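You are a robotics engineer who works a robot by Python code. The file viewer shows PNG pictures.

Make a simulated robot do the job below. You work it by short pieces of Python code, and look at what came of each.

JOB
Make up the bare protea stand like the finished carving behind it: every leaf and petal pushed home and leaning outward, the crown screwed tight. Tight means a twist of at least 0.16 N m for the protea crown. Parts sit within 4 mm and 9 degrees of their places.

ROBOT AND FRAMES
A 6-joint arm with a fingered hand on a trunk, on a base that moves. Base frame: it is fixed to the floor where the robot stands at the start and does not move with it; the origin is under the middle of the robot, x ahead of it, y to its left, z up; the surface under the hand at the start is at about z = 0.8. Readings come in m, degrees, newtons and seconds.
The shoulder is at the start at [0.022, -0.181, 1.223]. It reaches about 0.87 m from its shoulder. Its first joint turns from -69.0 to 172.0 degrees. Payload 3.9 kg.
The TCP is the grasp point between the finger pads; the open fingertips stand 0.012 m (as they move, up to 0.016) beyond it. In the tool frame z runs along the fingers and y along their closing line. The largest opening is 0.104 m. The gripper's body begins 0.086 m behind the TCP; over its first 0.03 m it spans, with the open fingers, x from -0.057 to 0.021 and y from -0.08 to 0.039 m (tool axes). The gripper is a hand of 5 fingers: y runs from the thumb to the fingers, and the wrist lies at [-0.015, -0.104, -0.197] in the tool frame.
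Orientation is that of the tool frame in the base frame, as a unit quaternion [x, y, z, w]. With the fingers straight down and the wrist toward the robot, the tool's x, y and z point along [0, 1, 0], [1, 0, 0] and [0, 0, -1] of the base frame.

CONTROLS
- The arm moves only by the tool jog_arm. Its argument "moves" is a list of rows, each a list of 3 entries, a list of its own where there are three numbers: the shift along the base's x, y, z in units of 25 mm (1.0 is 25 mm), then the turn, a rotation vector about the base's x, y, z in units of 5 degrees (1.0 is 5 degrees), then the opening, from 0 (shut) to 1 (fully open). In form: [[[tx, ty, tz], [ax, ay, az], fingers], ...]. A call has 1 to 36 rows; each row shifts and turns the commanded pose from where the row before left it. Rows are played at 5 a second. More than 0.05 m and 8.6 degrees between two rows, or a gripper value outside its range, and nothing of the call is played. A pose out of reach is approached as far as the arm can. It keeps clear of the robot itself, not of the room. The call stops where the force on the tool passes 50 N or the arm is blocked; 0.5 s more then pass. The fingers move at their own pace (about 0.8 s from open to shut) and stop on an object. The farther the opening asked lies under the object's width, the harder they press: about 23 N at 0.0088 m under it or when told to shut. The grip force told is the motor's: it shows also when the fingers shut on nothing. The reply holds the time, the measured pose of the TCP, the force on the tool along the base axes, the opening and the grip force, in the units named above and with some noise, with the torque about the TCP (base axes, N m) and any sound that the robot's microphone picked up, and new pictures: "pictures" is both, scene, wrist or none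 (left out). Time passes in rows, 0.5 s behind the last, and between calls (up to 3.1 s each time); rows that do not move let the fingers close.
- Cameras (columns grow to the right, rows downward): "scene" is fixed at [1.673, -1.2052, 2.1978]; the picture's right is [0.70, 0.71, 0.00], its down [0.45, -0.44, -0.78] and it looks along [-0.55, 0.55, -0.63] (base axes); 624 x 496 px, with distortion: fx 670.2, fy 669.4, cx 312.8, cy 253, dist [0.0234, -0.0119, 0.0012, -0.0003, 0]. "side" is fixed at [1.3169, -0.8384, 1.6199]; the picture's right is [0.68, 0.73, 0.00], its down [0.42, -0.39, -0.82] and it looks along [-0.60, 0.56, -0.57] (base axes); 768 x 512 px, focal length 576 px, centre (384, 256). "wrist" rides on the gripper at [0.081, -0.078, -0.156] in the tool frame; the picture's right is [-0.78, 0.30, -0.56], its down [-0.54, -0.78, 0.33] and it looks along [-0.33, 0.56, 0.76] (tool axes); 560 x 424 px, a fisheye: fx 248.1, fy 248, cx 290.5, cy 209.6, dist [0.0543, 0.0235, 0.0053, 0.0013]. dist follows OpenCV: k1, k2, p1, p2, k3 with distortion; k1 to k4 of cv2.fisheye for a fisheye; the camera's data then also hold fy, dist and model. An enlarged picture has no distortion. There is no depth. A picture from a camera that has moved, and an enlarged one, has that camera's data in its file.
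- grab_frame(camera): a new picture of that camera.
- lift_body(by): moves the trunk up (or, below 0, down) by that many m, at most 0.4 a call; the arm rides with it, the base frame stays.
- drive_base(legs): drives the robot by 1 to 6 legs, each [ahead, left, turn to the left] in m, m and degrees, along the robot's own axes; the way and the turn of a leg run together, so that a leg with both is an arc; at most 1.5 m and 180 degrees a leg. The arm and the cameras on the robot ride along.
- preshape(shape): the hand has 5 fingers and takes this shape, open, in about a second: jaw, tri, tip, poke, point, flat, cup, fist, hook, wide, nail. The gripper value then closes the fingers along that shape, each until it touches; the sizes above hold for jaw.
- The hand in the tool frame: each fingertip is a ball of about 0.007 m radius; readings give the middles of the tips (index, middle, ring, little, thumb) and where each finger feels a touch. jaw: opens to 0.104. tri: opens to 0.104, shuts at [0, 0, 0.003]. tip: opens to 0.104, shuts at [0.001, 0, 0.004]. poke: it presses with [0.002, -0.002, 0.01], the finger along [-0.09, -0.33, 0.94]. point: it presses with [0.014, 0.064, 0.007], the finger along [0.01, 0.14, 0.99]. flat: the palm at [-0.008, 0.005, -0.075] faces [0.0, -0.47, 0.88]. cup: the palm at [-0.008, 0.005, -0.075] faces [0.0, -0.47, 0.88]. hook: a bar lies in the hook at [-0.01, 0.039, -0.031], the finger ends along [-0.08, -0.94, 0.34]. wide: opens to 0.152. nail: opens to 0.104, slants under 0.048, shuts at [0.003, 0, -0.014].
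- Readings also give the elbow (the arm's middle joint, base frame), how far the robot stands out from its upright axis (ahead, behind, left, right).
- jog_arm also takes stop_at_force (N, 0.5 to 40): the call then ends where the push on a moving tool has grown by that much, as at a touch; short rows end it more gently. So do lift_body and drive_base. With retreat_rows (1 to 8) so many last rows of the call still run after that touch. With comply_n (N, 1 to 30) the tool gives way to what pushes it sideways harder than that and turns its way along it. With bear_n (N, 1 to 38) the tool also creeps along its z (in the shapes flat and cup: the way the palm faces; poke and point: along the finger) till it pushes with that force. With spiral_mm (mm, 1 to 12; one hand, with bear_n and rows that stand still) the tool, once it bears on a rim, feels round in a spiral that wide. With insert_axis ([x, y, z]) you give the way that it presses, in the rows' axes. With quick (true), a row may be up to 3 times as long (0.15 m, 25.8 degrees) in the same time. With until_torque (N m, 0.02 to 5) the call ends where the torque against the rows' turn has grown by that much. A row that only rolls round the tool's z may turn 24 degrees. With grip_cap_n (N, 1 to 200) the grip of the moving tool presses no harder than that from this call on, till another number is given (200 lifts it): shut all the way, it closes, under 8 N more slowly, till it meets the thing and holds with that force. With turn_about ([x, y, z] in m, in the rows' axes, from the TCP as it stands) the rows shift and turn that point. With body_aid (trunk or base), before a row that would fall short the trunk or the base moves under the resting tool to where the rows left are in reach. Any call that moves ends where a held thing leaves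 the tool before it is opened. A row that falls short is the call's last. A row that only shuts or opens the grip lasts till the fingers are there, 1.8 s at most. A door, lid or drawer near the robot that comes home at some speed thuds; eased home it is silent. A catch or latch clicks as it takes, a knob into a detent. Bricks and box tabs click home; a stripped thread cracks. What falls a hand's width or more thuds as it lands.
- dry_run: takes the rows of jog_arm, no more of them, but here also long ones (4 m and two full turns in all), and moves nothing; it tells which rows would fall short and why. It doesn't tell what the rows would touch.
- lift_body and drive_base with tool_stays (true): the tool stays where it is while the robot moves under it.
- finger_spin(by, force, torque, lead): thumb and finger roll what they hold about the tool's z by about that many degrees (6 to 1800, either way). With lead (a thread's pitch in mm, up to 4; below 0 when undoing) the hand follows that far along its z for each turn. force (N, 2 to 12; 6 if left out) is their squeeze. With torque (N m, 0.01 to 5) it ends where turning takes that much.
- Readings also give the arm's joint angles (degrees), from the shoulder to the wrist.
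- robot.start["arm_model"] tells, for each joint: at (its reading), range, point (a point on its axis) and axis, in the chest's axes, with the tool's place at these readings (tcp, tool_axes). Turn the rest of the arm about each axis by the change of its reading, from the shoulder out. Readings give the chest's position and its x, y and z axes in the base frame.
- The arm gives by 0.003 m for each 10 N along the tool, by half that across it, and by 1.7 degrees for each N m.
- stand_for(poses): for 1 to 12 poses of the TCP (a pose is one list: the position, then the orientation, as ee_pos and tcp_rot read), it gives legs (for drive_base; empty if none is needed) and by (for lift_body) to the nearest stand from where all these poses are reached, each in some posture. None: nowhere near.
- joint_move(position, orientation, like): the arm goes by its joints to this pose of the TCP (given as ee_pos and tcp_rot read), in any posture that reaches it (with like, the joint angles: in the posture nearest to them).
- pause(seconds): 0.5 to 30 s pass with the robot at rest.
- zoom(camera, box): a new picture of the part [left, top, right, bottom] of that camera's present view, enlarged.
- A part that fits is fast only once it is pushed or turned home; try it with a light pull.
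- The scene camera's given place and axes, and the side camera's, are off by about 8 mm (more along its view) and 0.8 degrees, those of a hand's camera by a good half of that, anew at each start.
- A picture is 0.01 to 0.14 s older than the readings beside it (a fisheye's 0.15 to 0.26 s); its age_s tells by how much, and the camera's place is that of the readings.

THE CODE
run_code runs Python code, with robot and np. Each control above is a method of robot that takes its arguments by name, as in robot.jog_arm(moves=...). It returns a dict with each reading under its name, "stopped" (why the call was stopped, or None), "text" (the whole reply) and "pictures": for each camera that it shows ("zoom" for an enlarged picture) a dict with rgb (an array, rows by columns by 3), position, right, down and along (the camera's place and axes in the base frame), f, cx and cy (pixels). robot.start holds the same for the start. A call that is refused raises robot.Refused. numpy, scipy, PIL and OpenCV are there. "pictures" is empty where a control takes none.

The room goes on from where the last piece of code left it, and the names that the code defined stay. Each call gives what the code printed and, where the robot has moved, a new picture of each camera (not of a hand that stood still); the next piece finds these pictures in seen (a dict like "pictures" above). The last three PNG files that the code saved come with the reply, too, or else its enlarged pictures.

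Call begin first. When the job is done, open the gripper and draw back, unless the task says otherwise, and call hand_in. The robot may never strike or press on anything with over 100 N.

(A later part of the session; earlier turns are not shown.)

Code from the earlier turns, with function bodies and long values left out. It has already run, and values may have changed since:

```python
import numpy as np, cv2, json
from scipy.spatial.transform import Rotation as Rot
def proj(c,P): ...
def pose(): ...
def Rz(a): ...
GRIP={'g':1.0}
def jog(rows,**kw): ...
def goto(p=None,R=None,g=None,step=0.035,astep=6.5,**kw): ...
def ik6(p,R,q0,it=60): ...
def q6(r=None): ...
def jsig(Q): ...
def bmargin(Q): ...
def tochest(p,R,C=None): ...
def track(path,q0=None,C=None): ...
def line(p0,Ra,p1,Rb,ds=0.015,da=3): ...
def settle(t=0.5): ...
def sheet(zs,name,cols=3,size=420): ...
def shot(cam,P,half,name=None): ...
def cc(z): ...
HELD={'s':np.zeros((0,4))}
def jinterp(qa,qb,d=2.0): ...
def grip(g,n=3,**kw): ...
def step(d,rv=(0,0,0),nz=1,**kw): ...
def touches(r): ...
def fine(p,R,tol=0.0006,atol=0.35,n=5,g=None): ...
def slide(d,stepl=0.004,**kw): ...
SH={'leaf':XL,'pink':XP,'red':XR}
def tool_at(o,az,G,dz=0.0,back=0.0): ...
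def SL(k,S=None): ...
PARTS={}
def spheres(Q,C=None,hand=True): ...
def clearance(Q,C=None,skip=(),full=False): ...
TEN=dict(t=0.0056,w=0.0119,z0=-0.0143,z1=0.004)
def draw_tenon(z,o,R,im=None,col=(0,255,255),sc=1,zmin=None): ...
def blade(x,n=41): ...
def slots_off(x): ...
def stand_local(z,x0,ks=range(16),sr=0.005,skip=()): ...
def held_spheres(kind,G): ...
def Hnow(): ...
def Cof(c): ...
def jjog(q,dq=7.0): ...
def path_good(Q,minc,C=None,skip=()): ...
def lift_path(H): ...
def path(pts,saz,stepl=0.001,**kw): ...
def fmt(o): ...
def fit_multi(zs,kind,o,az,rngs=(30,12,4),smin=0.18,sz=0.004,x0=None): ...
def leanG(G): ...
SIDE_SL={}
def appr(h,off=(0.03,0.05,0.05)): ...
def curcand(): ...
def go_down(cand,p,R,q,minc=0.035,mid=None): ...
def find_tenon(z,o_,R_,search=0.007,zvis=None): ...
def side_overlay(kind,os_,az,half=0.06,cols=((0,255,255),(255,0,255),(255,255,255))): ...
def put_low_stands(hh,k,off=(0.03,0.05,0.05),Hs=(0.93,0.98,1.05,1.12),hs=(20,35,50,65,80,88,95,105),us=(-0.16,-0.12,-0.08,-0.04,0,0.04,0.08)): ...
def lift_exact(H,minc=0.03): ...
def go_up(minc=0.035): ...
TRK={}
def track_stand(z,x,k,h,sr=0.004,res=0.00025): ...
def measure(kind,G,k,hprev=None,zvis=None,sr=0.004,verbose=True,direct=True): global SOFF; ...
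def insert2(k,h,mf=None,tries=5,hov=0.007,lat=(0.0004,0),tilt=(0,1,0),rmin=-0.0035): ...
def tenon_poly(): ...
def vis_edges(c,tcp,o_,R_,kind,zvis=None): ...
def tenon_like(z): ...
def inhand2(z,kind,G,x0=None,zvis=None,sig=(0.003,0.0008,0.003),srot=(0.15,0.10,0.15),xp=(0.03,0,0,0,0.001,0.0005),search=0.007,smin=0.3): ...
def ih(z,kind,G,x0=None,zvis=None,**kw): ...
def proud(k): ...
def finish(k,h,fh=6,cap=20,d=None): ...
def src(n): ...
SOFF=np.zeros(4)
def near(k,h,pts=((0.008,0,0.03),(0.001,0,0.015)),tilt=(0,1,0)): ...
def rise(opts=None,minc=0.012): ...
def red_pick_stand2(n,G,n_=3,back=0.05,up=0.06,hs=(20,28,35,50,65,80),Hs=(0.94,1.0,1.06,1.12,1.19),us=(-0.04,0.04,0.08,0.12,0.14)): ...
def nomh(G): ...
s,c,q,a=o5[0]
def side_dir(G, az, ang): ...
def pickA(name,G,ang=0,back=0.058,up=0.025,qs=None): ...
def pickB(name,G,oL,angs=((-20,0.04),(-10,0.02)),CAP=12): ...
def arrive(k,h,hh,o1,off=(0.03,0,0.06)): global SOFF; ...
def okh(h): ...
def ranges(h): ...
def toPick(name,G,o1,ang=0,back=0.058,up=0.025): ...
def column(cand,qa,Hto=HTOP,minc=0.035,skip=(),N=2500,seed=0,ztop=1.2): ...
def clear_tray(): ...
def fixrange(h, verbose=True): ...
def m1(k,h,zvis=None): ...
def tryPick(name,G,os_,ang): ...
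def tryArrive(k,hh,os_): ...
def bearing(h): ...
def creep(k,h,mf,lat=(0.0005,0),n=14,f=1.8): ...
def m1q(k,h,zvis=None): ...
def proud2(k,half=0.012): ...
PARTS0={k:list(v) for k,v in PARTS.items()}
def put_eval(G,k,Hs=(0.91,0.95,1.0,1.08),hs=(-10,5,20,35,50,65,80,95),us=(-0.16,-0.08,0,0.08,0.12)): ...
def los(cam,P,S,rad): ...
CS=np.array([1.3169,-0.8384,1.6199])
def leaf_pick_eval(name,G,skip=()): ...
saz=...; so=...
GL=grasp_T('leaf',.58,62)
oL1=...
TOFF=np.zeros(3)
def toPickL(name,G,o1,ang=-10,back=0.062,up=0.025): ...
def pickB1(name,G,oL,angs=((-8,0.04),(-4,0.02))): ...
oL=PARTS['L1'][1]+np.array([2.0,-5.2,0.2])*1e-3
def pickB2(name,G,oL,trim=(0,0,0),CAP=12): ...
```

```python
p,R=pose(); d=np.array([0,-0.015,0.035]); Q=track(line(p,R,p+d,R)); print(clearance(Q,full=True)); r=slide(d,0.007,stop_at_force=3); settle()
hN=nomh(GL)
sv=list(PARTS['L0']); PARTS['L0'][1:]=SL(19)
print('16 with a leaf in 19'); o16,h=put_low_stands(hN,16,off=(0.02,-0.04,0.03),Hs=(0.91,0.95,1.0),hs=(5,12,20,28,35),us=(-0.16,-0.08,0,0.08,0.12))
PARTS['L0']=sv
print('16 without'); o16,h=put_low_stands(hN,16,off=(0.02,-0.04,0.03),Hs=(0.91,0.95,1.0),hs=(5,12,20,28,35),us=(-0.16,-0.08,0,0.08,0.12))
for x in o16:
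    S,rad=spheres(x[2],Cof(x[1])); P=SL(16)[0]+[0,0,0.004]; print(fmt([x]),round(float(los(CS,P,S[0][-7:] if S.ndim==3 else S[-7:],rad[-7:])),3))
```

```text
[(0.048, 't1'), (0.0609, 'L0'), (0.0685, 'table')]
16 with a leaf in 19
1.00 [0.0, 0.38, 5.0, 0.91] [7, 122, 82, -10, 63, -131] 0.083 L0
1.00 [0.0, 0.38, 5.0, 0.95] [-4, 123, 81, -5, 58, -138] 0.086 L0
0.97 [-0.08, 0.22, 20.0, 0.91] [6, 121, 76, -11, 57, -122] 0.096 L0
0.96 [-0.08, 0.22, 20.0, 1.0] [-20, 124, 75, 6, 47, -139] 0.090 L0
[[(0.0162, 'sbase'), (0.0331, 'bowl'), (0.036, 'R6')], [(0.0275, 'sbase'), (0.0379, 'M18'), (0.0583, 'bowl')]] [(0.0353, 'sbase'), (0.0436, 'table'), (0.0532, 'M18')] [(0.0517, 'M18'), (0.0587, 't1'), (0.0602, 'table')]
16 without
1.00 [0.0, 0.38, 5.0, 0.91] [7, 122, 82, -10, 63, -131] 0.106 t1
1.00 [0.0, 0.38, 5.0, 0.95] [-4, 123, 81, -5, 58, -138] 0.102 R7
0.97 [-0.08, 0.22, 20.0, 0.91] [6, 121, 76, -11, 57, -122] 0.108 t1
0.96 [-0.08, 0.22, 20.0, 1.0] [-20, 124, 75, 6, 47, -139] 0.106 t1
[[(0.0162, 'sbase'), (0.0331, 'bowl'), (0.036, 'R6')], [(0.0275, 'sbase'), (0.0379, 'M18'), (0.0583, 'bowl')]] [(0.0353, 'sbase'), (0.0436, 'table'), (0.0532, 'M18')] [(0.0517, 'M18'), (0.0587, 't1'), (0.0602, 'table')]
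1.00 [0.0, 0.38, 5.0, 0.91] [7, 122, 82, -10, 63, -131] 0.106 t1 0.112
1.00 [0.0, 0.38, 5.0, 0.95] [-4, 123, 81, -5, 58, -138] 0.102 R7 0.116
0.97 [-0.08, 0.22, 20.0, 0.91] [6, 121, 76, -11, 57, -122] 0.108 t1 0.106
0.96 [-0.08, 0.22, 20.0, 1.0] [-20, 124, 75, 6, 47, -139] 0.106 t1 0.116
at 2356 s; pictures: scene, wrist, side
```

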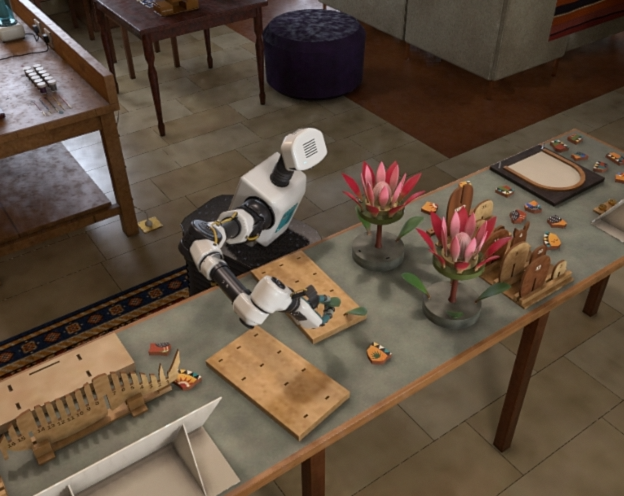

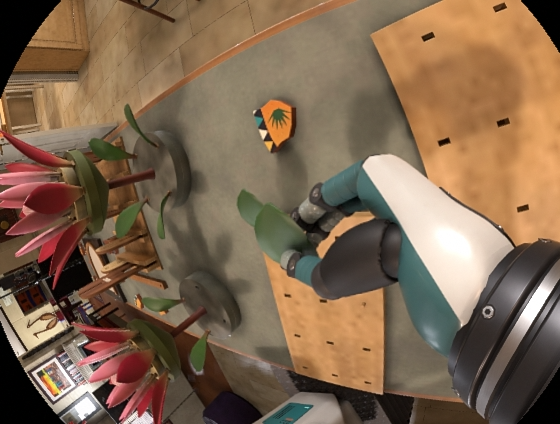

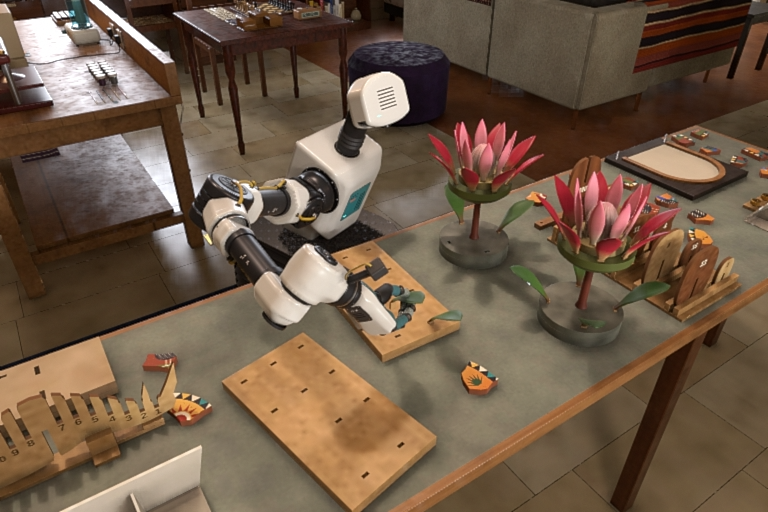

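```python
k=19; OFF=(0.03,-0.03,0.04)
o19,h=put_low_stands(hN,19,off=OFF,Hs=(0.92,0.95,1.0),hs=(-10,-3,5,12,20),us=(-0.2,-0.16,-0.12,-0.08))
go_up()
for x in o19:
    try:
        s,c,q,a=x; print(go_down(c,*appr(h,OFF),q)); break
    except AssertionError as e:
        print('skip',fmt([x]),e)
        if str(e) not in ('no drive','no way down'): raise
so,saz=SL(19); p,R=pose()
sheet([np.asarray(z['rgb']) for z in (shot('wrist',p+R.apply([0.0,0,0.02]),0.1),shot('side',so+Rz(saz).apply([0.03,0,0.03]),0.06),shot('scene',so+Rz(saz).apply([0.03,0,0.03]),0.06))],'a.png',3,520)
```

```text
0.87 [-0.16, 0.62, -10.0, 0.92] [9, 125, 80, -63, 35, -34] 0.079 R0
0.87 [-0.16, 0.62, -10.0, 0.95] [0, 126, 79, -61, 30, -34] 0.078 R0
0.80 [-0.2, 0.7, -10.0, 0.92] [-6, 127, 60, -33, 34, -62] 0.101 R0
0.79 [-0.2, 0.7, -10.0, 0.95] [-15, 128, 59, -28, 30, -65] 0.103 R0
[[(0.0162, 'sbase'), (0.0331, 'bowl'), (0.036, 'R0')], [(0.0388, 'sbase'), (0.0609, 'bowl'), (0.0649, 'R0')]] [(0.0353, 'sbase'), (0.0436, 'table'), (0.0543, 'R0')] [(0.0602, 'table'), (0.0622, 't1'), (0.0724, 'sbase')]
Traceback (most recent call last):
  File "code272", line 6, in <module>
    s,c,q,a=x; print(go_down(c,*appr(h,OFF),q)); break
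                     ~~~~~~~^^^^^^^^^^^^^^^^^^
  File "code162", line 24, in go_down
    lift_exact(cand[3])
    ~~~~~~~~~~^^^^^^^^^
  File "code176", line 6, in lift_exact
    lift_to(Hnow()+d*(0.94 if min(H,Hnow())<1.02 else 0.98),minc)
    ~~~~~~~^^^^^^^^^^^^^^^^^^^^^^^^^^^^^^^^^^^^^^^^^^^^^^^^^^^^^^
  File "code149", line 23, in lift_to
    if c is None or c<min(minc,clearance(q6())[0]-0.003): raise RuntimeError('lift not clear %s'%c)
                                                          ^^^^^^^^^^^^^^^^^^^^^^^^^^^^^^^^^^^^^^^^^
RuntimeError: lift not clear 0.015143022493793238
at 2372 s; pictures: scene, wrist, side
```

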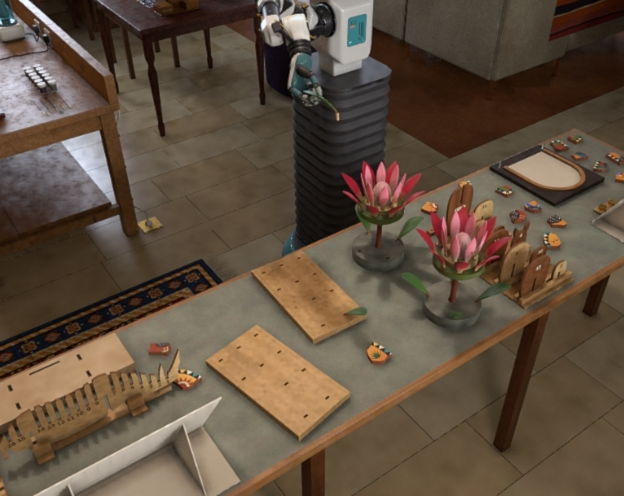

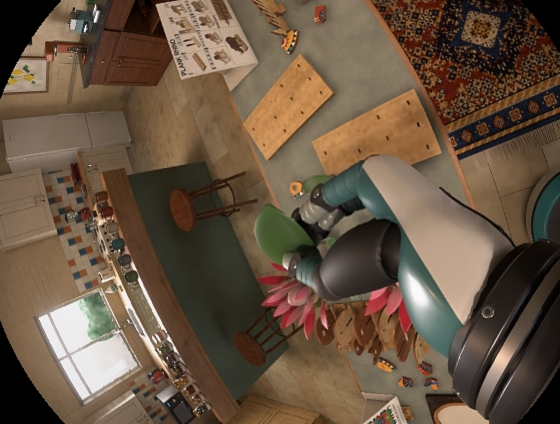

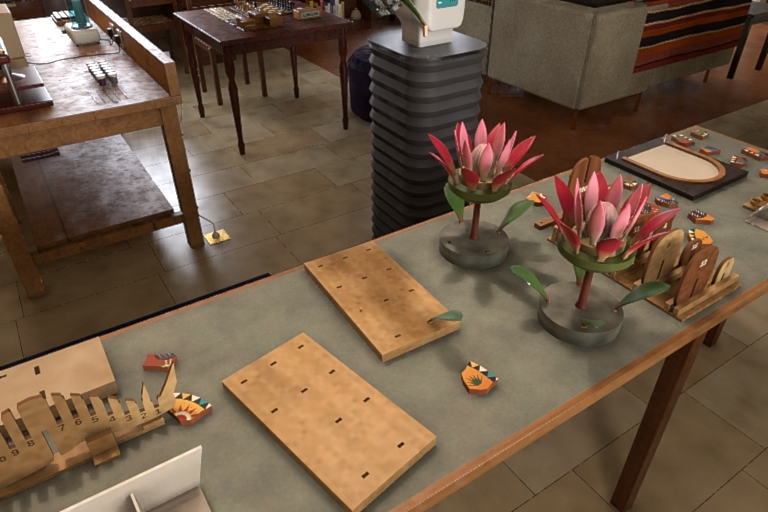

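```python
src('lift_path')
cand=curcand()[:3]+(0.92,); print(cand,q6(),pose()[0])
pa,Ra=appr(h,OFF); qa,ok=ik6(*tochest(pa,Ra,Cof(cand)),q); print(qa,ok)
for mc in (0.07,0.06,0.05):
    col=column(cand,qa,minc=mc)
    if col is not None: break
print(mc,col)
```

```text
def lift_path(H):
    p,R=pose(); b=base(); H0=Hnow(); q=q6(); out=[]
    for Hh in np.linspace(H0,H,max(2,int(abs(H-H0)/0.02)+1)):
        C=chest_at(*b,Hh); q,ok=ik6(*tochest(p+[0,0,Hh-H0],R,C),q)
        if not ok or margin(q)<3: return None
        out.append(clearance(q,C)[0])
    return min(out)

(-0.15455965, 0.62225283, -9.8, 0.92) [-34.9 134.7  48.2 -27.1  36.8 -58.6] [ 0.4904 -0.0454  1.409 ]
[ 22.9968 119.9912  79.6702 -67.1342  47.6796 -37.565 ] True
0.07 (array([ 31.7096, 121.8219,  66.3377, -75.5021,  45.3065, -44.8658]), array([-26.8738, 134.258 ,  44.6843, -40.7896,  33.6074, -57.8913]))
at 2372 s; pictures: none, as the robot has not moved
```

```python
Q=jinterp(q6(),col[1],3); assert path_good(Q,0.05); jjog(col[1],dq=4); settle(); print(q6(),lift_path(0.92))
lift_exact(1.12,0.045); settle(); print(q6(),Hnow(),lift_path(0.92))
lift_exact(0.92,0.045); settle(); print(q6(),Hnow(),clearance(q6()))
qa,ok=ik6(*tochest(pa,Ra),qa); assert ok; Q=jinterp(q6(),qa,2.5); print(clearance(Q,full=True),qa); assert path_good(Q,0.03); jjog(qa,dq=4); settle()
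so,saz=SL(19); p,R=pose()
sheet([np.asarray(z['rgb']) for z in (shot('wrist',p+R.apply([0.0,0,0.02]),0.1),shot('side',so+Rz(saz).apply([0.03,0,0.03]),0.06),shot('scene',so+Rz(saz).apply([0.03,0,0.03]),0.06))],'a.png',3,520)
```

```text
[-25.6 134.3  46.1 -43.1  33.4 -56. ] 0.08023405852075256
[ -8.1 131.2  53.3 -54.   35.7 -51.1] 1.123 0.07907009299921185
[ 29.6 126.   62.  -68.5  46.4 -48.5] 0.906 (0.08654152325294666, 'R7')
[(0.0388, 'sbase'), (0.0609, 'bowl'), (0.0617, 'R7')] [ 25.4835 120.3096  79.757  -67.1688  49.8581 -37.5938]
at 2384 s; pictures: scene, wrist, side, a.png
```

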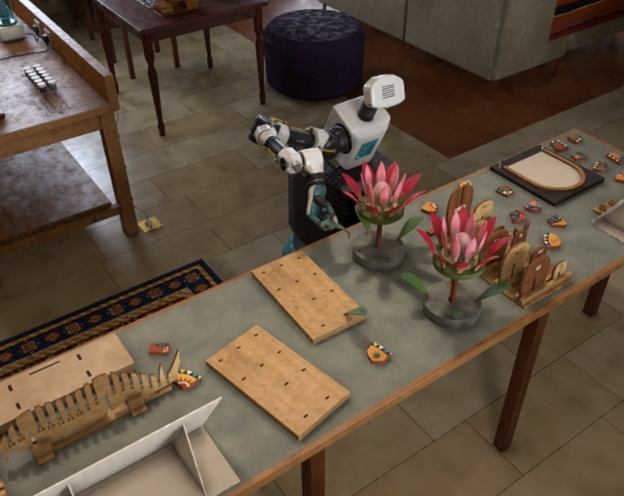

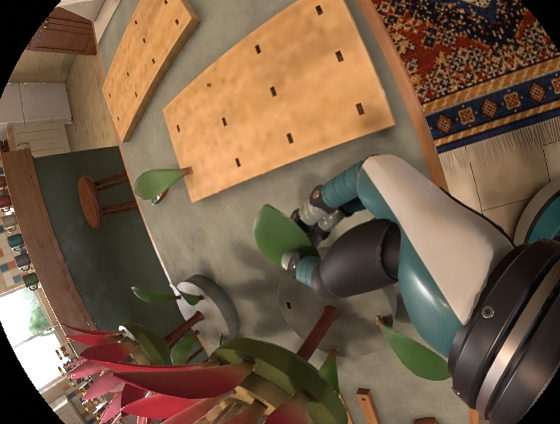

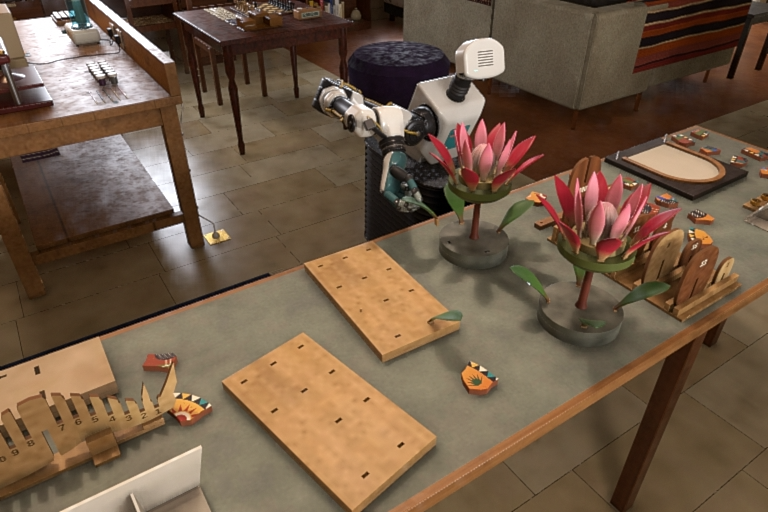

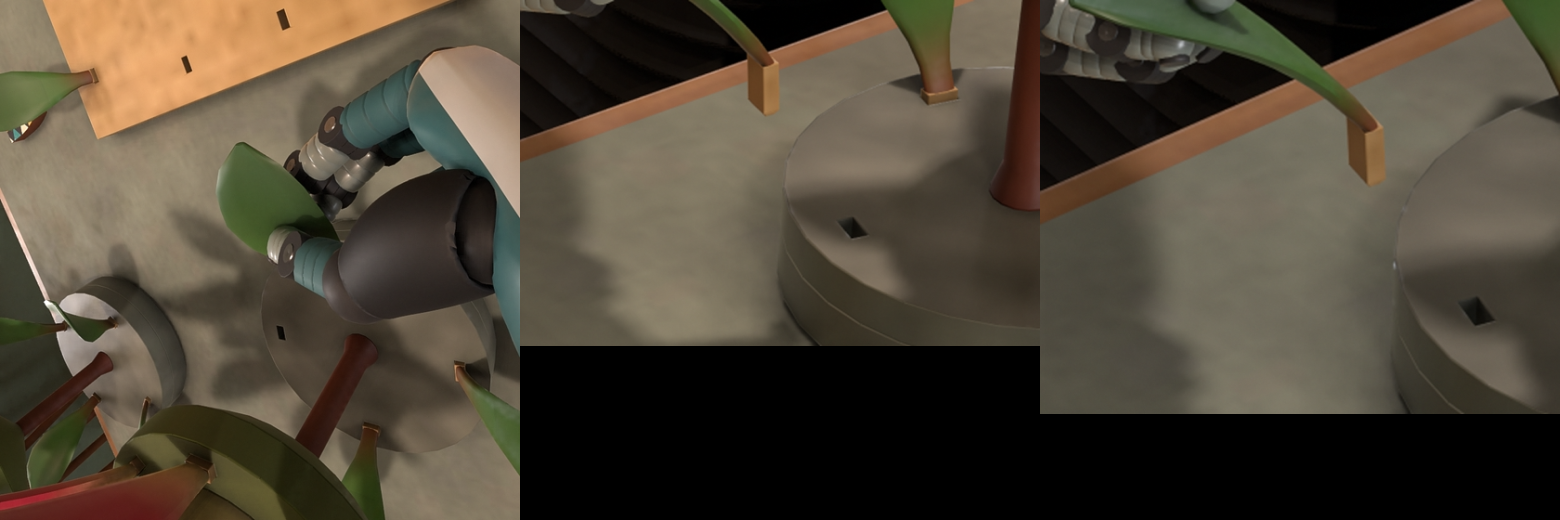

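```python
BL=[0.0]
def stand_ref(ref,sr=0.004):
    global SOFF
    zs=shot('wrist',slots_off(SOFF)[ref][0],0.045); x,n,e=stand_local(zs,SOFF,[ref],sr,main=ref)
    if x is not None and ref in n: SOFF=x; return zs,True
    return zs,False
def m3(k,h=None,zvis=None,ref=16,verbose=True,search=0.007,cam='side'):
    G=HELD['G']; zs,okr=stand_ref(ref) if ref is not None else (None,True); p,R=pose(); so,saz=slots_off(SOFF)[k]; oT,RT=nomh(G)['T']
    Pg=p+R.apply([0,0,0.0035])-so; on=p+R.apply(oT)-so; Rn=R*RT; Ps=SIDE_SL[k]
    dR=Rot.identity() if h is None or 'dR' not in h else R*h['dR']*R.inv()
    z=shot('side',Ps+Pg+dR.apply(on-Pg)-[0,0,0.006],0.03); c=cc(z)
    for it in range(2):
        R_=dR*Rn; o_=Pg+dR.apply(on-Pg); b=o_+R_.apply([0,0,-0.008]); n=(b-Pg)/np.linalg.norm(b-Pg); o_=o_+n*BL[0]; b=b+n*BL[0]
        sh,sc_,ppm=find_tenon(z,Ps+o_,R_,search=search if it==0 else 0.002,zvis=zvis)
        Jf=np.array([(proj(c,Ps+b+e*0.001)[0]-proj(c,Ps+b)[0])/0.001 for e in np.eye(3)]).T
        d=np.linalg.solve(np.r_[Jf,[n]],np.r_[sh,0]); w=np.cross(n,d)/np.linalg.norm(b-Pg); dR=Rot.from_rotvec(w)*dR
    R_=dR*Rn; o_=Pg+dR.apply(on-Pg); b=o_+R_.apply([0,0,-0.008]); n=(b-Pg)/np.linalg.norm(b-Pg); o_=o_+n*BL[0]
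    e2=Rz(saz).inv().apply(o_+R_.apply([0,0,TEN['z0']])); im=draw_tenon(z,Ps+o_,R_,zmin=zvis)
    cs=Ps+Rz(saz).apply([[.0033,.0063,0],[-.0033,.0063,0],[-.0033,-.0063,0],[.0033,-.0063,0]]); cv2.polylines(im,[np.round(proj(c,cs)*16).astype(np.int32)],True,(255,0,255),1,cv2.LINE_AA,4)
    H_,W_=im.shape[:2]; u=Ps-c['position']; u=Rz(saz).inv().apply(u/np.linalg.norm(u))
    out=dict(e2=e2,err=e2,rot=(Rz(saz).inv()*R_).as_rotvec(degrees=True),slot=(so,saz),dR=R.inv()*dR*R,T=(R.inv().apply(o_+so-p),R.inv()*R_),sim=im[:,(W_-H_)//2:(W_+H_)//2],raw=np.asarray(z['rgb'])[:,(W_-H_)//2:(W_+H_)//2],score=sc_,okr=okr,u=u,n=Rz(saz).inv().apply(n),x=np.zeros(6),zs=zs)
    if verbose: print('  side',(e2*1000).round(1),'rot',out['rot'].round(1),'turn in hand',(Rz(saz).inv().apply(dR.as_rotvec(degrees=True))).round(1),'score',round(sc_,2),'stand',(SOFF*[1e3,1e3,1e3,1]).round(1),okr)
    return out
SOFF=np.zeros(4); TRK.clear(); zs,okr=stand_ref(16,0.009); print(SOFF,okr)
h=m3(19,search=0.012); print(h['u'].round(2),h['n'].round(2))
p,R=pose(); zb=shot('wrist',p+R.apply([0.01,0,0.0]),0.05)
try:
    hb=inhand2(zb,'leaf',GL); o_,R_=hb['W']; print('wrist',(Rz(h['slot'][1]).inv().apply(o_+R_.apply([0,0,TEN['z0']])-h['slot'][0])*1000).round(1),np.degrees(hb['x'][:3]).round(1),(hb['x'][3:]*1000).round(1),hb['nb'],hb['eb'],hb['nt']); bi=hb['im']
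except Exception as e: print(e); bi=np.asarray(zb['rgb'])
sheet([h['sim'],np.asarray(h['zs']['rgb']),bi],'a.png',3,520)
```

```text
[-0.0083  0.001  -0.0001 -0.0028] True
  side [ 25.3 -25.5  40.6] rot [-1.   1.3  1.3] turn in hand [-1.2  1.2  1. ] score 2.2 stand [-8.3  1.  -0.1 -0. ] True
[-0.4  -0.74 -0.54] [-0.63 -0.03 -0.77]
wrist [ 25.1 -17.1  38.3] [ 4.9  2.3 -2.3] [-1.5  0.8  1.4] 45 1.0991397968287768 0
at 2384 s; pictures: a.png
```

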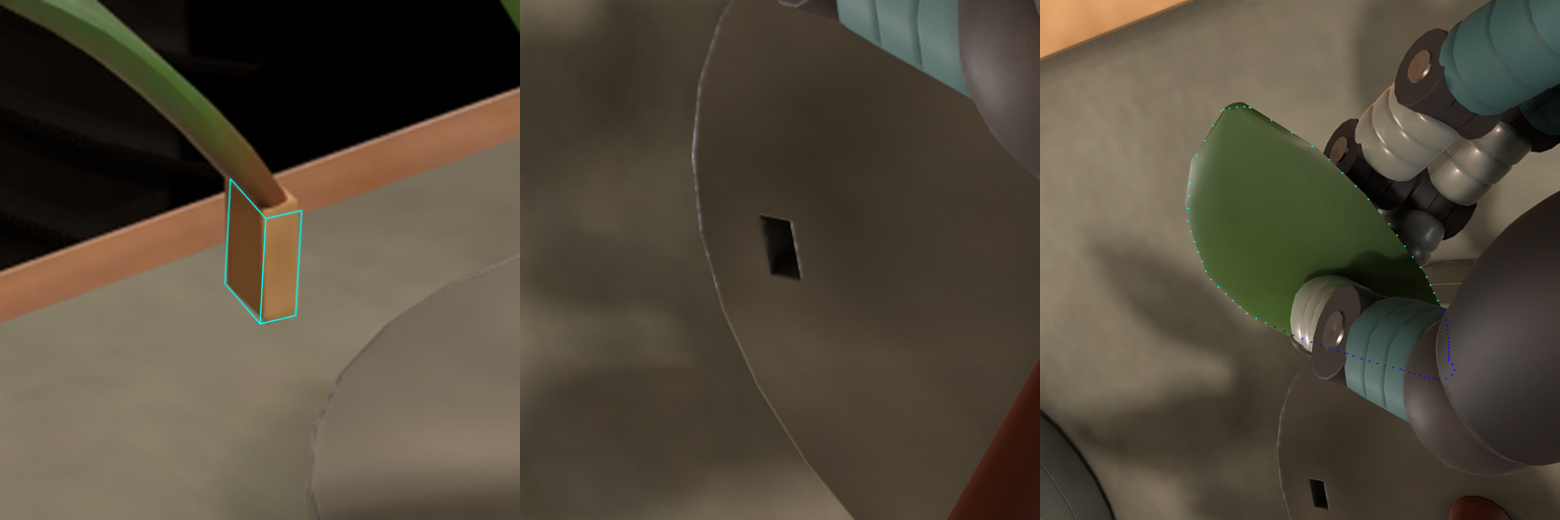

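```python
def servo3(k,h,tgt,tilt=(0,1,0),n=3,tol=0.0008,**kw):
    saz=h['slot'][1]
    for i in range(n):
        e=np.array(tgt)-h['e2']; er=np.array(tilt)-h['rot']
        if np.abs(e).max()<tol: break
        p,R=pose(); dRw=Rot.from_rotvec(Rz(saz).apply(np.radians(er))) if np.abs(er).max()>2.5 else Rot.identity()
        b=h['slot'][0]+Rz(saz).apply(h['e2']); p2=b+Rz(saz).apply(e)+dRw.apply(p-b)
        if dRw.magnitude()>0 or np.abs(e).max()>0.012:
            Q=track(line(p,R,p2,dRw*R)); c=clearance(Q,skip=['sbase'],full=True); print('  move',c[:2]); assert c[0][0]>0.015
            r=goto(p2,dRw*R,step=0.004,astep=1.5,stop_at_force=2)
        else: r=path([e],saz,stepl=0.002,stop_at_force=2)
        assert not r['stopped'],'touched'; settle(); h=m3(k,h,**kw)
    return h
h=servo3(19,h,(0.006,-0.004,0.022),n=1); h=servo3(19,h,(0.0005,0,0.010),n=3)
sheet([h['sim'],h['raw'],np.asarray(h['zs']['rgb'])],'a.png',3,520)
```

```text
move [(0.0452, 'bowl'), (0.0484, 'R0')]
  side [ 8.9 -3.4 18.6] rot [-1.  -1.1  1.3] turn in hand [-1.2 -1.2  1. ] score 2.12 stand [-9.9 -0.2 -0.1 -0. ] True
  side [ 2.2  2.8 12.5] rot [ 1.  -1.1 -0.2] turn in hand [ 0.8 -1.2 -0.5] score 2.19 stand [-7.1  0.6 -0.1 -0. ] True
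  side [-0.7 -2.   9.5] rot [ 0.1 -0.3  0.4] turn in hand [-0.1 -0.6  0.2] score 2.1 stand [-8.2  0.1 -0.1 -0. ] True
  side [ 0.6  0.6 10.4] rot [ 0.2 -0.3  0.3] turn in hand [ 0.  -0.5  0. ] score 2.12 stand [-7.1  0.8 -0.1 -0. ] True
at 2393 s; pictures: scene, wrist, side, a.png
```

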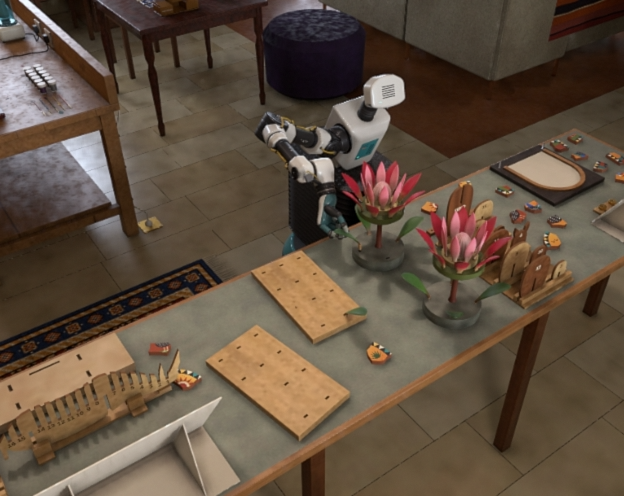

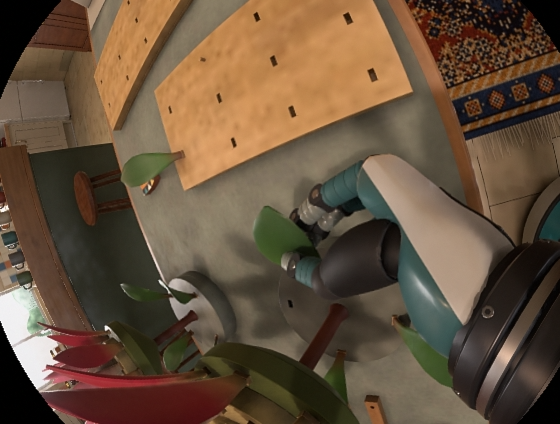

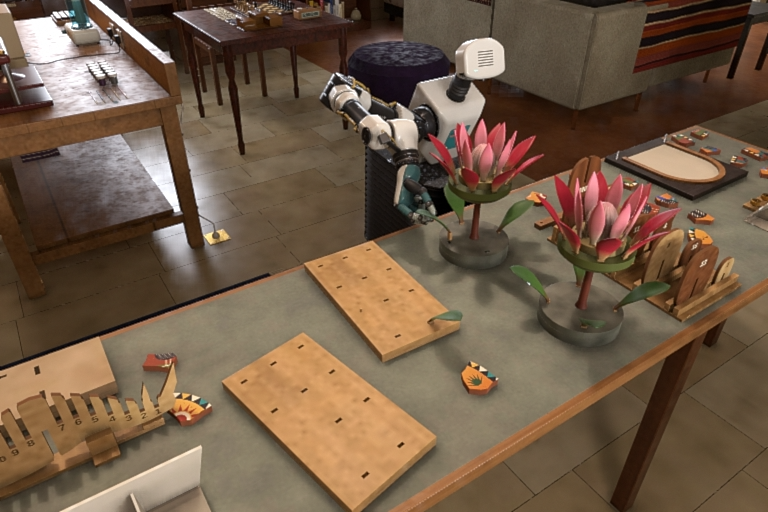

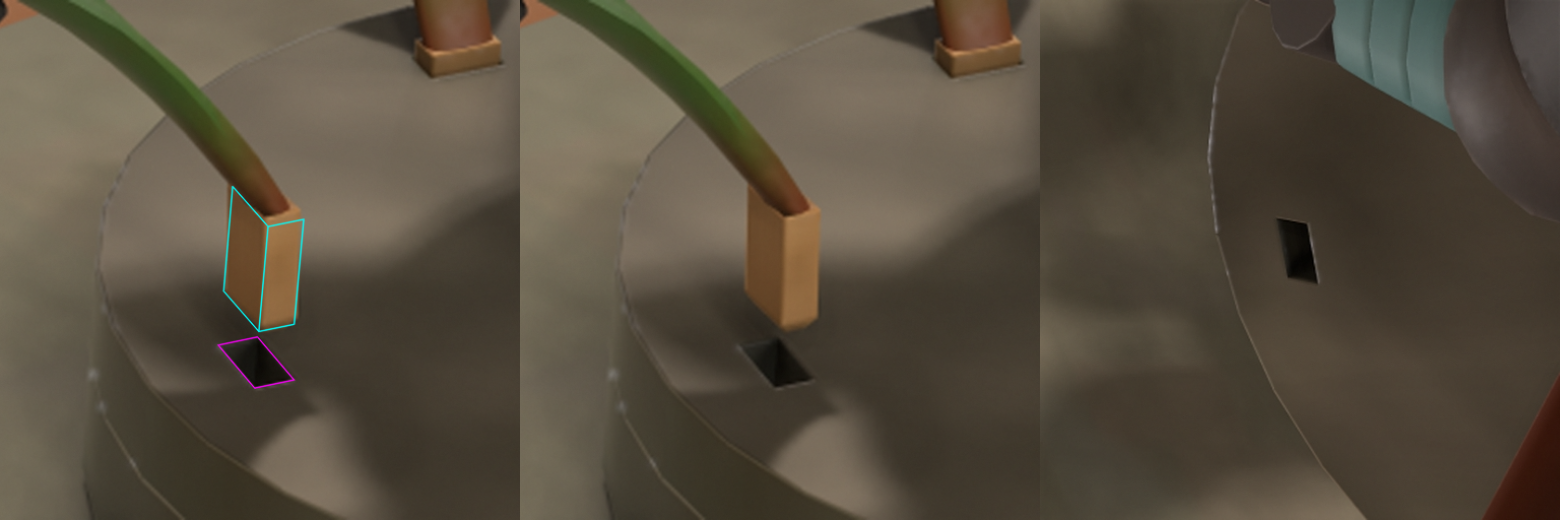

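```python
from scipy import ndimage as ndi, optimize as sopt
print(TEN)
def ten_geom(view):
    # visible edges (pairs of points in the part's frame) and weights
    a,b=0.00295,0.006; z0,z1=TEN['z0'],TEN['z1']; i=0.00125; zt=z0-0.0023
    sg=[(1,1),(-1,1),(-1,-1),(1,-1)]; T_=[np.array([sx*a,sy*b,z1]) for sx,sy in sg]; M_=[np.array([sx*a,sy*b,z0]) for sx,sy in sg]; B_=[np.array([sx*(a-i),sy*(b-i),zt]) for sx,sy in sg]
    nf=[np.array(v,float) for v in ((0,1,0),(-1,0,0),(0,-1,0),(1,0,0))]; vs=[n@view>0 for n in nf]; vt=[(n*0.0023+np.array([0,0,-i]))@view>0 for n in nf]; E=[]
    for j in range(4):
        jp=(j-1)%4; jn=(j+1)%4
        if vs[j] or vs[jp]: E.append((T_[j],M_[j],1.0))
        if vt[j] or vt[jp]: E.append((M_[j],B_[j],1.0 if vt[j]!=vt[jp] else 0.3))
        if vs[j]: E.append((T_[j],T_[jn],0.8)); E.append((M_[j],M_[jn],0.35 if vt[j] else 1.0))
        if vt[j]: E.append((B_[j],B_[jn],1.0))
    return E
def draw_ten2(z,o,R_,im=None,zmin=None,col=(0,255,255)):
    c=cc(z); im=np.asarray(z['rgb']).copy() if im is None else im; v=R_.inv().apply(c['position']-o)
    for a,b,w in ten_geom(v/np.linalg.norm(v)):
        if zmin is not None:
            if max(a[2],b[2])<zmin: continue
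            a=a.copy(); b=b.copy(); a[2]=max(a[2],zmin); b[2]=max(b[2],zmin)
        px=proj(c,o+R_.apply([a,b])); cv2.line(im,*[tuple(np.round(p*16).astype(int)) for p in px],col,1,cv2.LINE_AA,4)
    return im
def fit_ten2(z,o,R_,sr=0.003,zmin=None,mask=None,arange=6):
    c=cc(z); I=cv2.GaussianBlur(np.log(np.asarray(z['rgb']).astype(np.float32)+12),(0,0),1.2); gx=cv2.Sobel(I,cv2.CV_32F,1,0,ksize=3)/8; gy=cv2.Sobel(I,cv2.CV_32F,0,1,ksize=3)/8
    v=R_.inv().apply(c['position']-o); ppm=z['f']/np.linalg.norm(v); P=[];N=[];W=[]
    for a,b,w in ten_geom(v/np.linalg.norm(v)):
        n=max(2,int(np.linalg.norm(a-b)/0.0005)); X=a+(b-a)*((np.arange(n)+0.5)/n)[:,None]; px=proj(c,o+R_.apply(X)); e=proj(c,o+R_.apply([a,b])); d=e[1]-e[0]; L=np.linalg.norm(d)
        if L<1: continue
        kp=np.ones(n,bool) if zmin is None else X[:,2]>zmin
        P.append(px[kp]); N.append(np.tile([-d[1]/L,d[0]/L],(kp.sum(),1))); W.append(np.full(kp.sum(),w*L/n))
    P=np.concatenate(P); N=np.concatenate(N); W=np.concatenate(W); pc=proj(c,o+R_.apply([0,0,-0.008]))[0]
    def score(x):
        ca,sa=np.cos(x[2]),np.sin(x[2]); A=np.array([[ca,-sa],[sa,ca]]); Q=(P-pc)@A.T+pc+x[:2]; Nn=N@A.T; q=Q.astype(np.float32)[None]
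        g=cv2.remap(gx,q,None,cv2.INTER_LINEAR)[0]*Nn[:,:1]+cv2.remap(gy,q,None,cv2.INTER_LINEAR)[0]*Nn[:,1:]
        s=np.sqrt(np.minimum(np.linalg.norm(g,axis=1),0.12))
        if mask is not None: s=s*(1-cv2.remap(mask,q,None,cv2.INTER_LINEAR)[0])
        return (W*s).sum()/W.sum()-0.004*(np.degrees(x[2])/4)**2
    g_=np.arange(-sr,sr+1e-9,0.0003)*ppm; best=max(((score(np.array([a,b,t])),a,b,t) for a in g_ for b in g_ for t in np.radians([-4,0,4])))
    r=sopt.minimize(lambda x:-score(x*[1,1,0.02]),np.array(best[1:])/[1,1,0.02],method='Nelder-Mead',options=dict(xatol=0.05,fatol=1e-5,initial_simplex=np.array(best[1:])/[1,1,0.02]+np.r_[np.zeros((1,3)),np.eye(3)*1.2]))
    x=r.x*[1,1,0.02]; return x[:2],x[2],-r.fun,ppm
def m4(k,h=None,zvis=None,ref=16,verbose=True,search=0.004,mask=None):
    G=HELD['G']; zs,okr=stand_ref(ref) if ref is not None else (None,True); p,R=pose(); so,saz=slots_off(SOFF)[k]; oT,RT=nomh(G)['T']
    Pg=p+R.apply([0,0,0.0035])-so; on=p+R.apply(oT)-so; Rn=R*RT; Ps=SIDE_SL[k]
    dR=Rot.identity() if h is None or 'dR' not in h else R*h['dR']*R.inv()
    R_=dR*Rn; o_=Pg+dR.apply(on-Pg); b=o_+R_.apply([0,0,-0.008]); n=(b-Pg)/np.linalg.norm(b-Pg); o_=o_+n*BL[0]; b=b+n*BL[0]
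    z=shot('side',Ps+b+[0,0,-0.002],0.03); c=cc(z); u=Ps+b-c['position']; u/=np.linalg.norm(u)
    sh,th,sc_,ppm=fit_ten2(z,Ps+o_,R_,sr=search,zmin=zvis,mask=None if mask is None else mask(z))
    Jf=np.array([(proj(c,Ps+b+e*0.001)[0]-proj(c,Ps+b)[0])/0.001 for e in np.eye(3)]).T
    d=np.linalg.solve(np.r_[Jf,[n]],np.r_[sh,0]); w=np.cross(n,d)/np.linalg.norm(b-Pg); dR=Rot.from_rotvec(w)*dR
    Rv=Rot.from_rotvec(u*th)*R_; b=b+d; o_=b-Rv.apply([0,0,-0.008])
    e2=Rz(saz).inv().apply(o_+Rv.apply([0,0,TEN['z0']])); im=draw_ten2(z,Ps+o_,Rv,zmin=zvis)
    cs=Ps+Rz(saz).apply([[.0033,.0063,0],[-.0033,.0063,0],[-.0033,-.0063,0],[.0033,-.0063,0]]); cv2.polylines(im,[np.round(proj(c,cs)*16).astype(np.int32)],True,(255,0,255),1,cv2.LINE_AA,4)
    H_,W_=im.shape[:2]; cr=lambda a:a[H_//2-150:H_//2+150,W_//2-150:W_//2+150]
    out=dict(e2=e2,err=e2,rot=(Rz(saz).inv()*Rv).as_rotvec(degrees=True),slot=(so,saz),dR=R.inv()*dR*R,T=(R.inv().apply(o_+so-p),R.inv()*Rv),sim=cr(im),raw=cr(np.asarray(z['rgb'])),full=np.asarray(z['rgb']),score=sc_,okr=okr,u=Rz(saz).inv().apply(u),n=Rz(saz).inv().apply(n),x=np.zeros(6),zs=zs)
    if verbose: print('  side',(e2*1000).round(1),'rot',out['rot'].round(1),'turn in hand',(Rz(saz).inv().apply(dR.as_rotvec(degrees=True))).round(1),'score',round(sc_,3),'stand',(SOFF*[1e3,1e3,1e3,1]).round(1),okr)
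    return out
h=m4(19,h); h2=m4(19,h); sheet([h['sim'],h2['sim'],h['raw']],'a.png',3,520)
```

```text
{'t': 0.0059, 'w': 0.012, 'z0': -0.0148, 'z1': 0.0038}
  side [-0.  -0.4 10.7] rot [1.3 1.8 1.8] turn in hand [-0.7 -0.1  0.6] score 0.309 stand [-7.2  0.8 -0.1 -0. ] True
  side [ 0.1 -0.3 10.6] rot [0.4 1.6 1.9] turn in hand [-0.5 -0.2  0.5] score 0.305 stand [-7.1  0.8 -0.1 -0. ] True
at 2393 s; pictures: a.png
```

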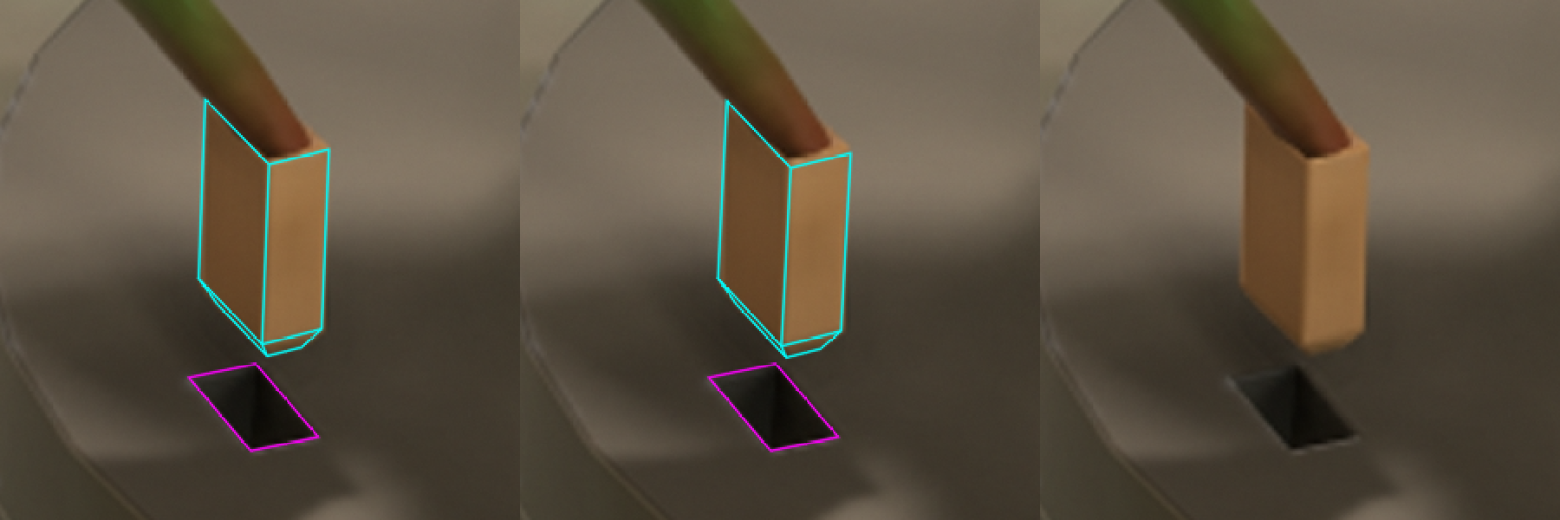

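```python
def creep4(k,h,lat=(0.0004,0),n=10,f=1.4,zend=-0.003,**kw):
    lat=np.array(lat); saz=h['slot'][1]; ims=[]
    for i in range(n):
        e=h['e2']; dl=lat-e[:2]; off=np.abs(dl).max()
        if e[2]<zend: return h,ims,'in'
        if not h['okr']: return h,ims,'no reference'
        if e[2]>0.006: dz=-min(0.003,e[2]-0.0045); dl=dl*0.7
        elif off<0.0014 or e[2]<0.001: dz=-0.002; dl=np.clip(dl*0.6,-0.0007,0.0007)
        else: dz=np.clip(0.004-e[2],-0.002,0.001); dl=dl*0.7
        r=path([[*np.clip(dl,-0.003,0.003),0],[0,0,dz]],saz,stepl=0.0008,stop_at_force=f); F=Rz(saz).inv().apply(settle()['mean force'])
        zz=e[2]+(0 if r['stopped'] else dz); h=m4(k,h,zvis=(TEN['z0']-zz+0.0005) if zz<0.002 else None,verbose=False,**kw)
        print('  step',round(dz*1000,1),bool(r['stopped']),F.round(1),(h['e2']*1000).round(1),h['rot'].round(1),round(h['score'],3)); ims.append(h['sim']); h['F']=F
        if r['stopped'] or F[2]>1.0: return h,ims,'touch'
    return h,ims,'more'
h,ims,st=creep4(19,h2); print(st); sheet(ims[-7:]+[h['raw']],'a.png',4,390)
```

```text
step -3.0 False [-0.2  0.2 -0.1] [1.3 1.  7.8] [0.2 1.1 1.5] 0.321
  step -3.0 False [ 0.1 -0.1 -0.4] [-1.3 -0.9  3.4] [1.6 1.7 1.1] 0.331
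  step 0.6 False [-0.1 -0.  -0. ] [ 0.2 -0.7  4.4] [0.1 1.4 2.3] 0.324
  step -2.0 False [0.1 0.1 0.2] [ 0.3 -0.7  3.5] [-0.1  1.5  2.4] 0.327
  step -2.0 False [ 0.6 -0.1  0. ] [0.9 0.5 0.9] [0.4 1.9 2.6] 0.327
  step -2.0 False [ 0.6 -0.   1.2] [-0.6  0.2  0.5] [0.5 2.8 2.6] 0.327
touch
at 2403 s; pictures: scene, wrist, side, a.png
```

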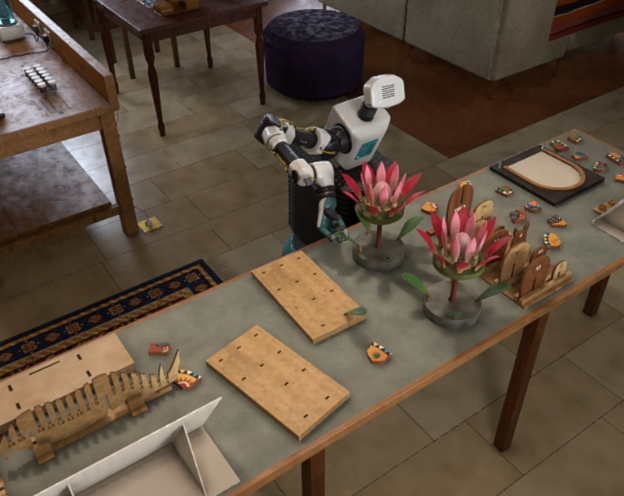

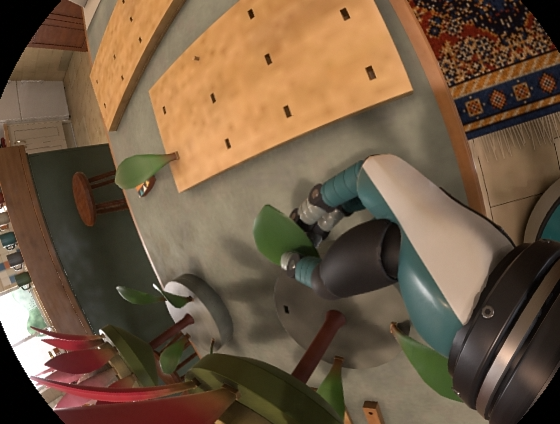

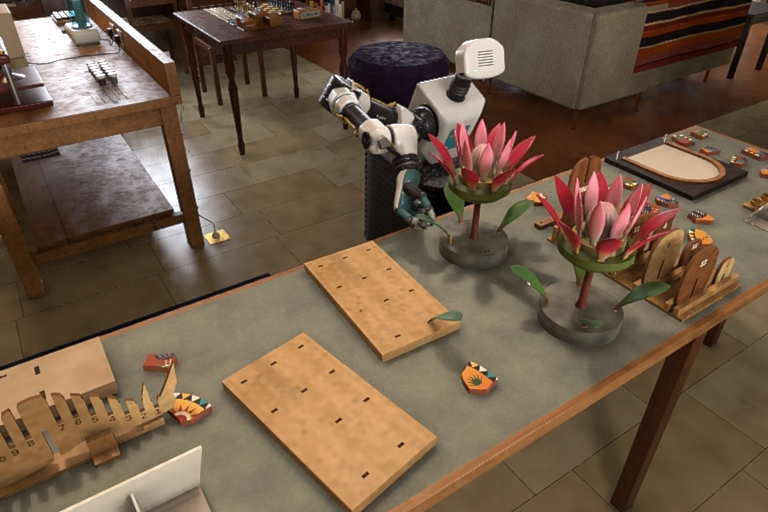

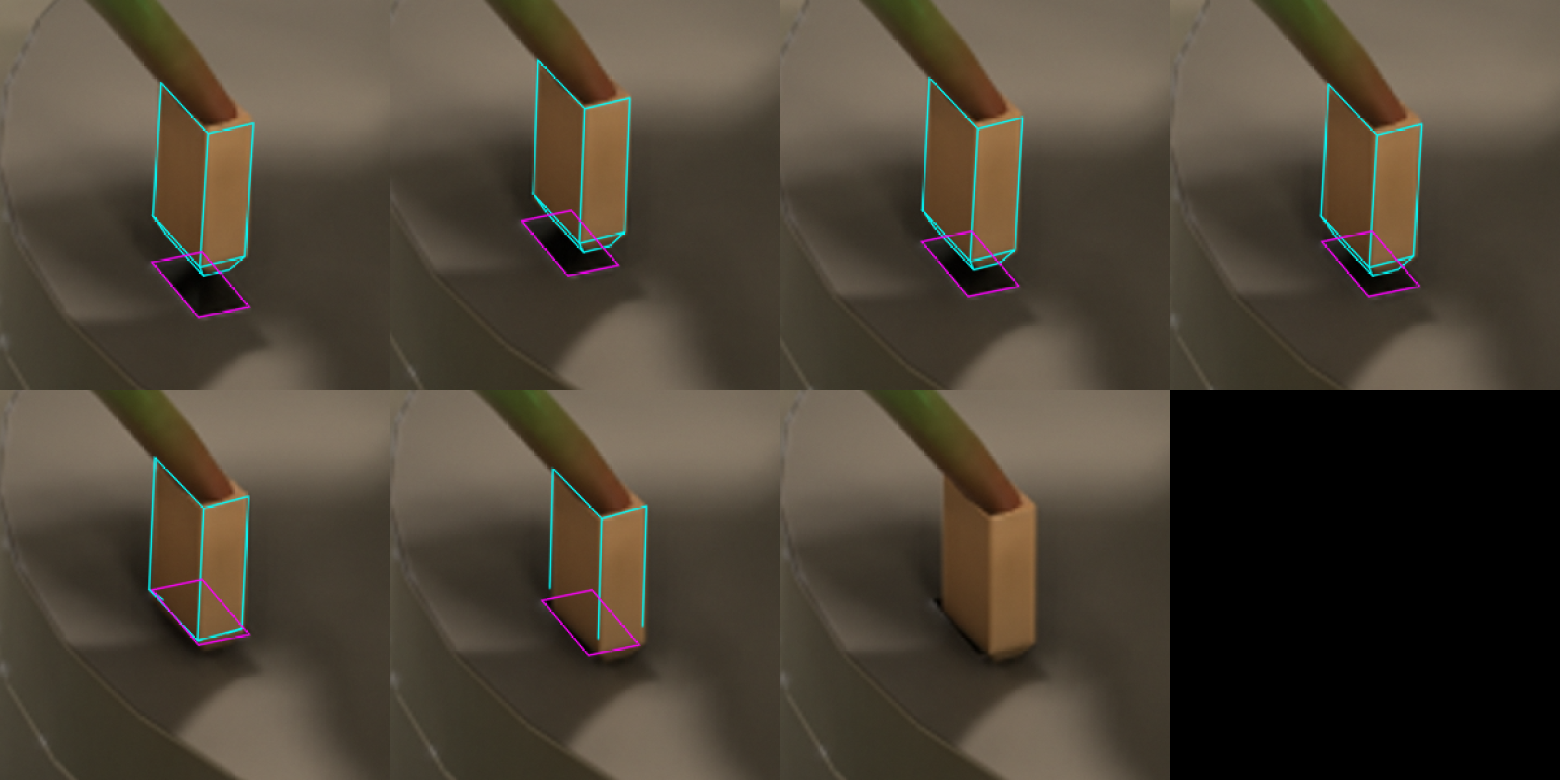

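```python
def calib(k,h,**kw):
    for i in range(2):
        h=m4(k,h,verbose=False,**kw); lam=(0.0023-h['e2'][2])/h['u'][2]; BL[0]+=lam*(h['u']@h['n'])
    h=m4(k,h,**kw); print('  BL',round(BL[0]*1000,1)); return h
h=calib(19,h); s0=h['sim']
e=h['e2']; r=path([[0,0,0.0022],[0.0003-e[0],-e[1],0]],h['slot'][1],stepl=0.0008,stop_at_force=3); settle(); h=m4(19,h); s1=h['sim']
h,ims,st=creep4(19,h); print(st); sheet([s0,s1]+ims[-5:]+[h['raw']],'a.png',4,390)
```

```text
side [0.8 3.5 2.3] rot [2.6 3.4 0.2] turn in hand [ 1.6  1.5 -1.3] score 0.333 stand [-7.3  1.  -0.1 -0. ] True
  BL -2.2
  side [ 0.5 -0.4  3.3] rot [ 1.9  1.9 -0.8] turn in hand [ 0.7  0.4 -0.6] score 0.33 stand [-7.4  0.4 -0.1 -0. ] True
  step -2.0 False [0.1 0.2 0. ] [0.8 0.1 1.6] [1.7 2.2 1. ] 0.334
  step -2.0 False [ 0.1 -0.3 -0.3] [-0.1 -0.4 -1.1] [1.8 2.8 1. ] 0.337
  step -2.0 False [-0.2 -0.1 -0.3] [-0.9 -1.4 -4. ] [1.9 3.  1.3] 0.336
in
at 2410 s; pictures: scene, wrist, side, a.png
```

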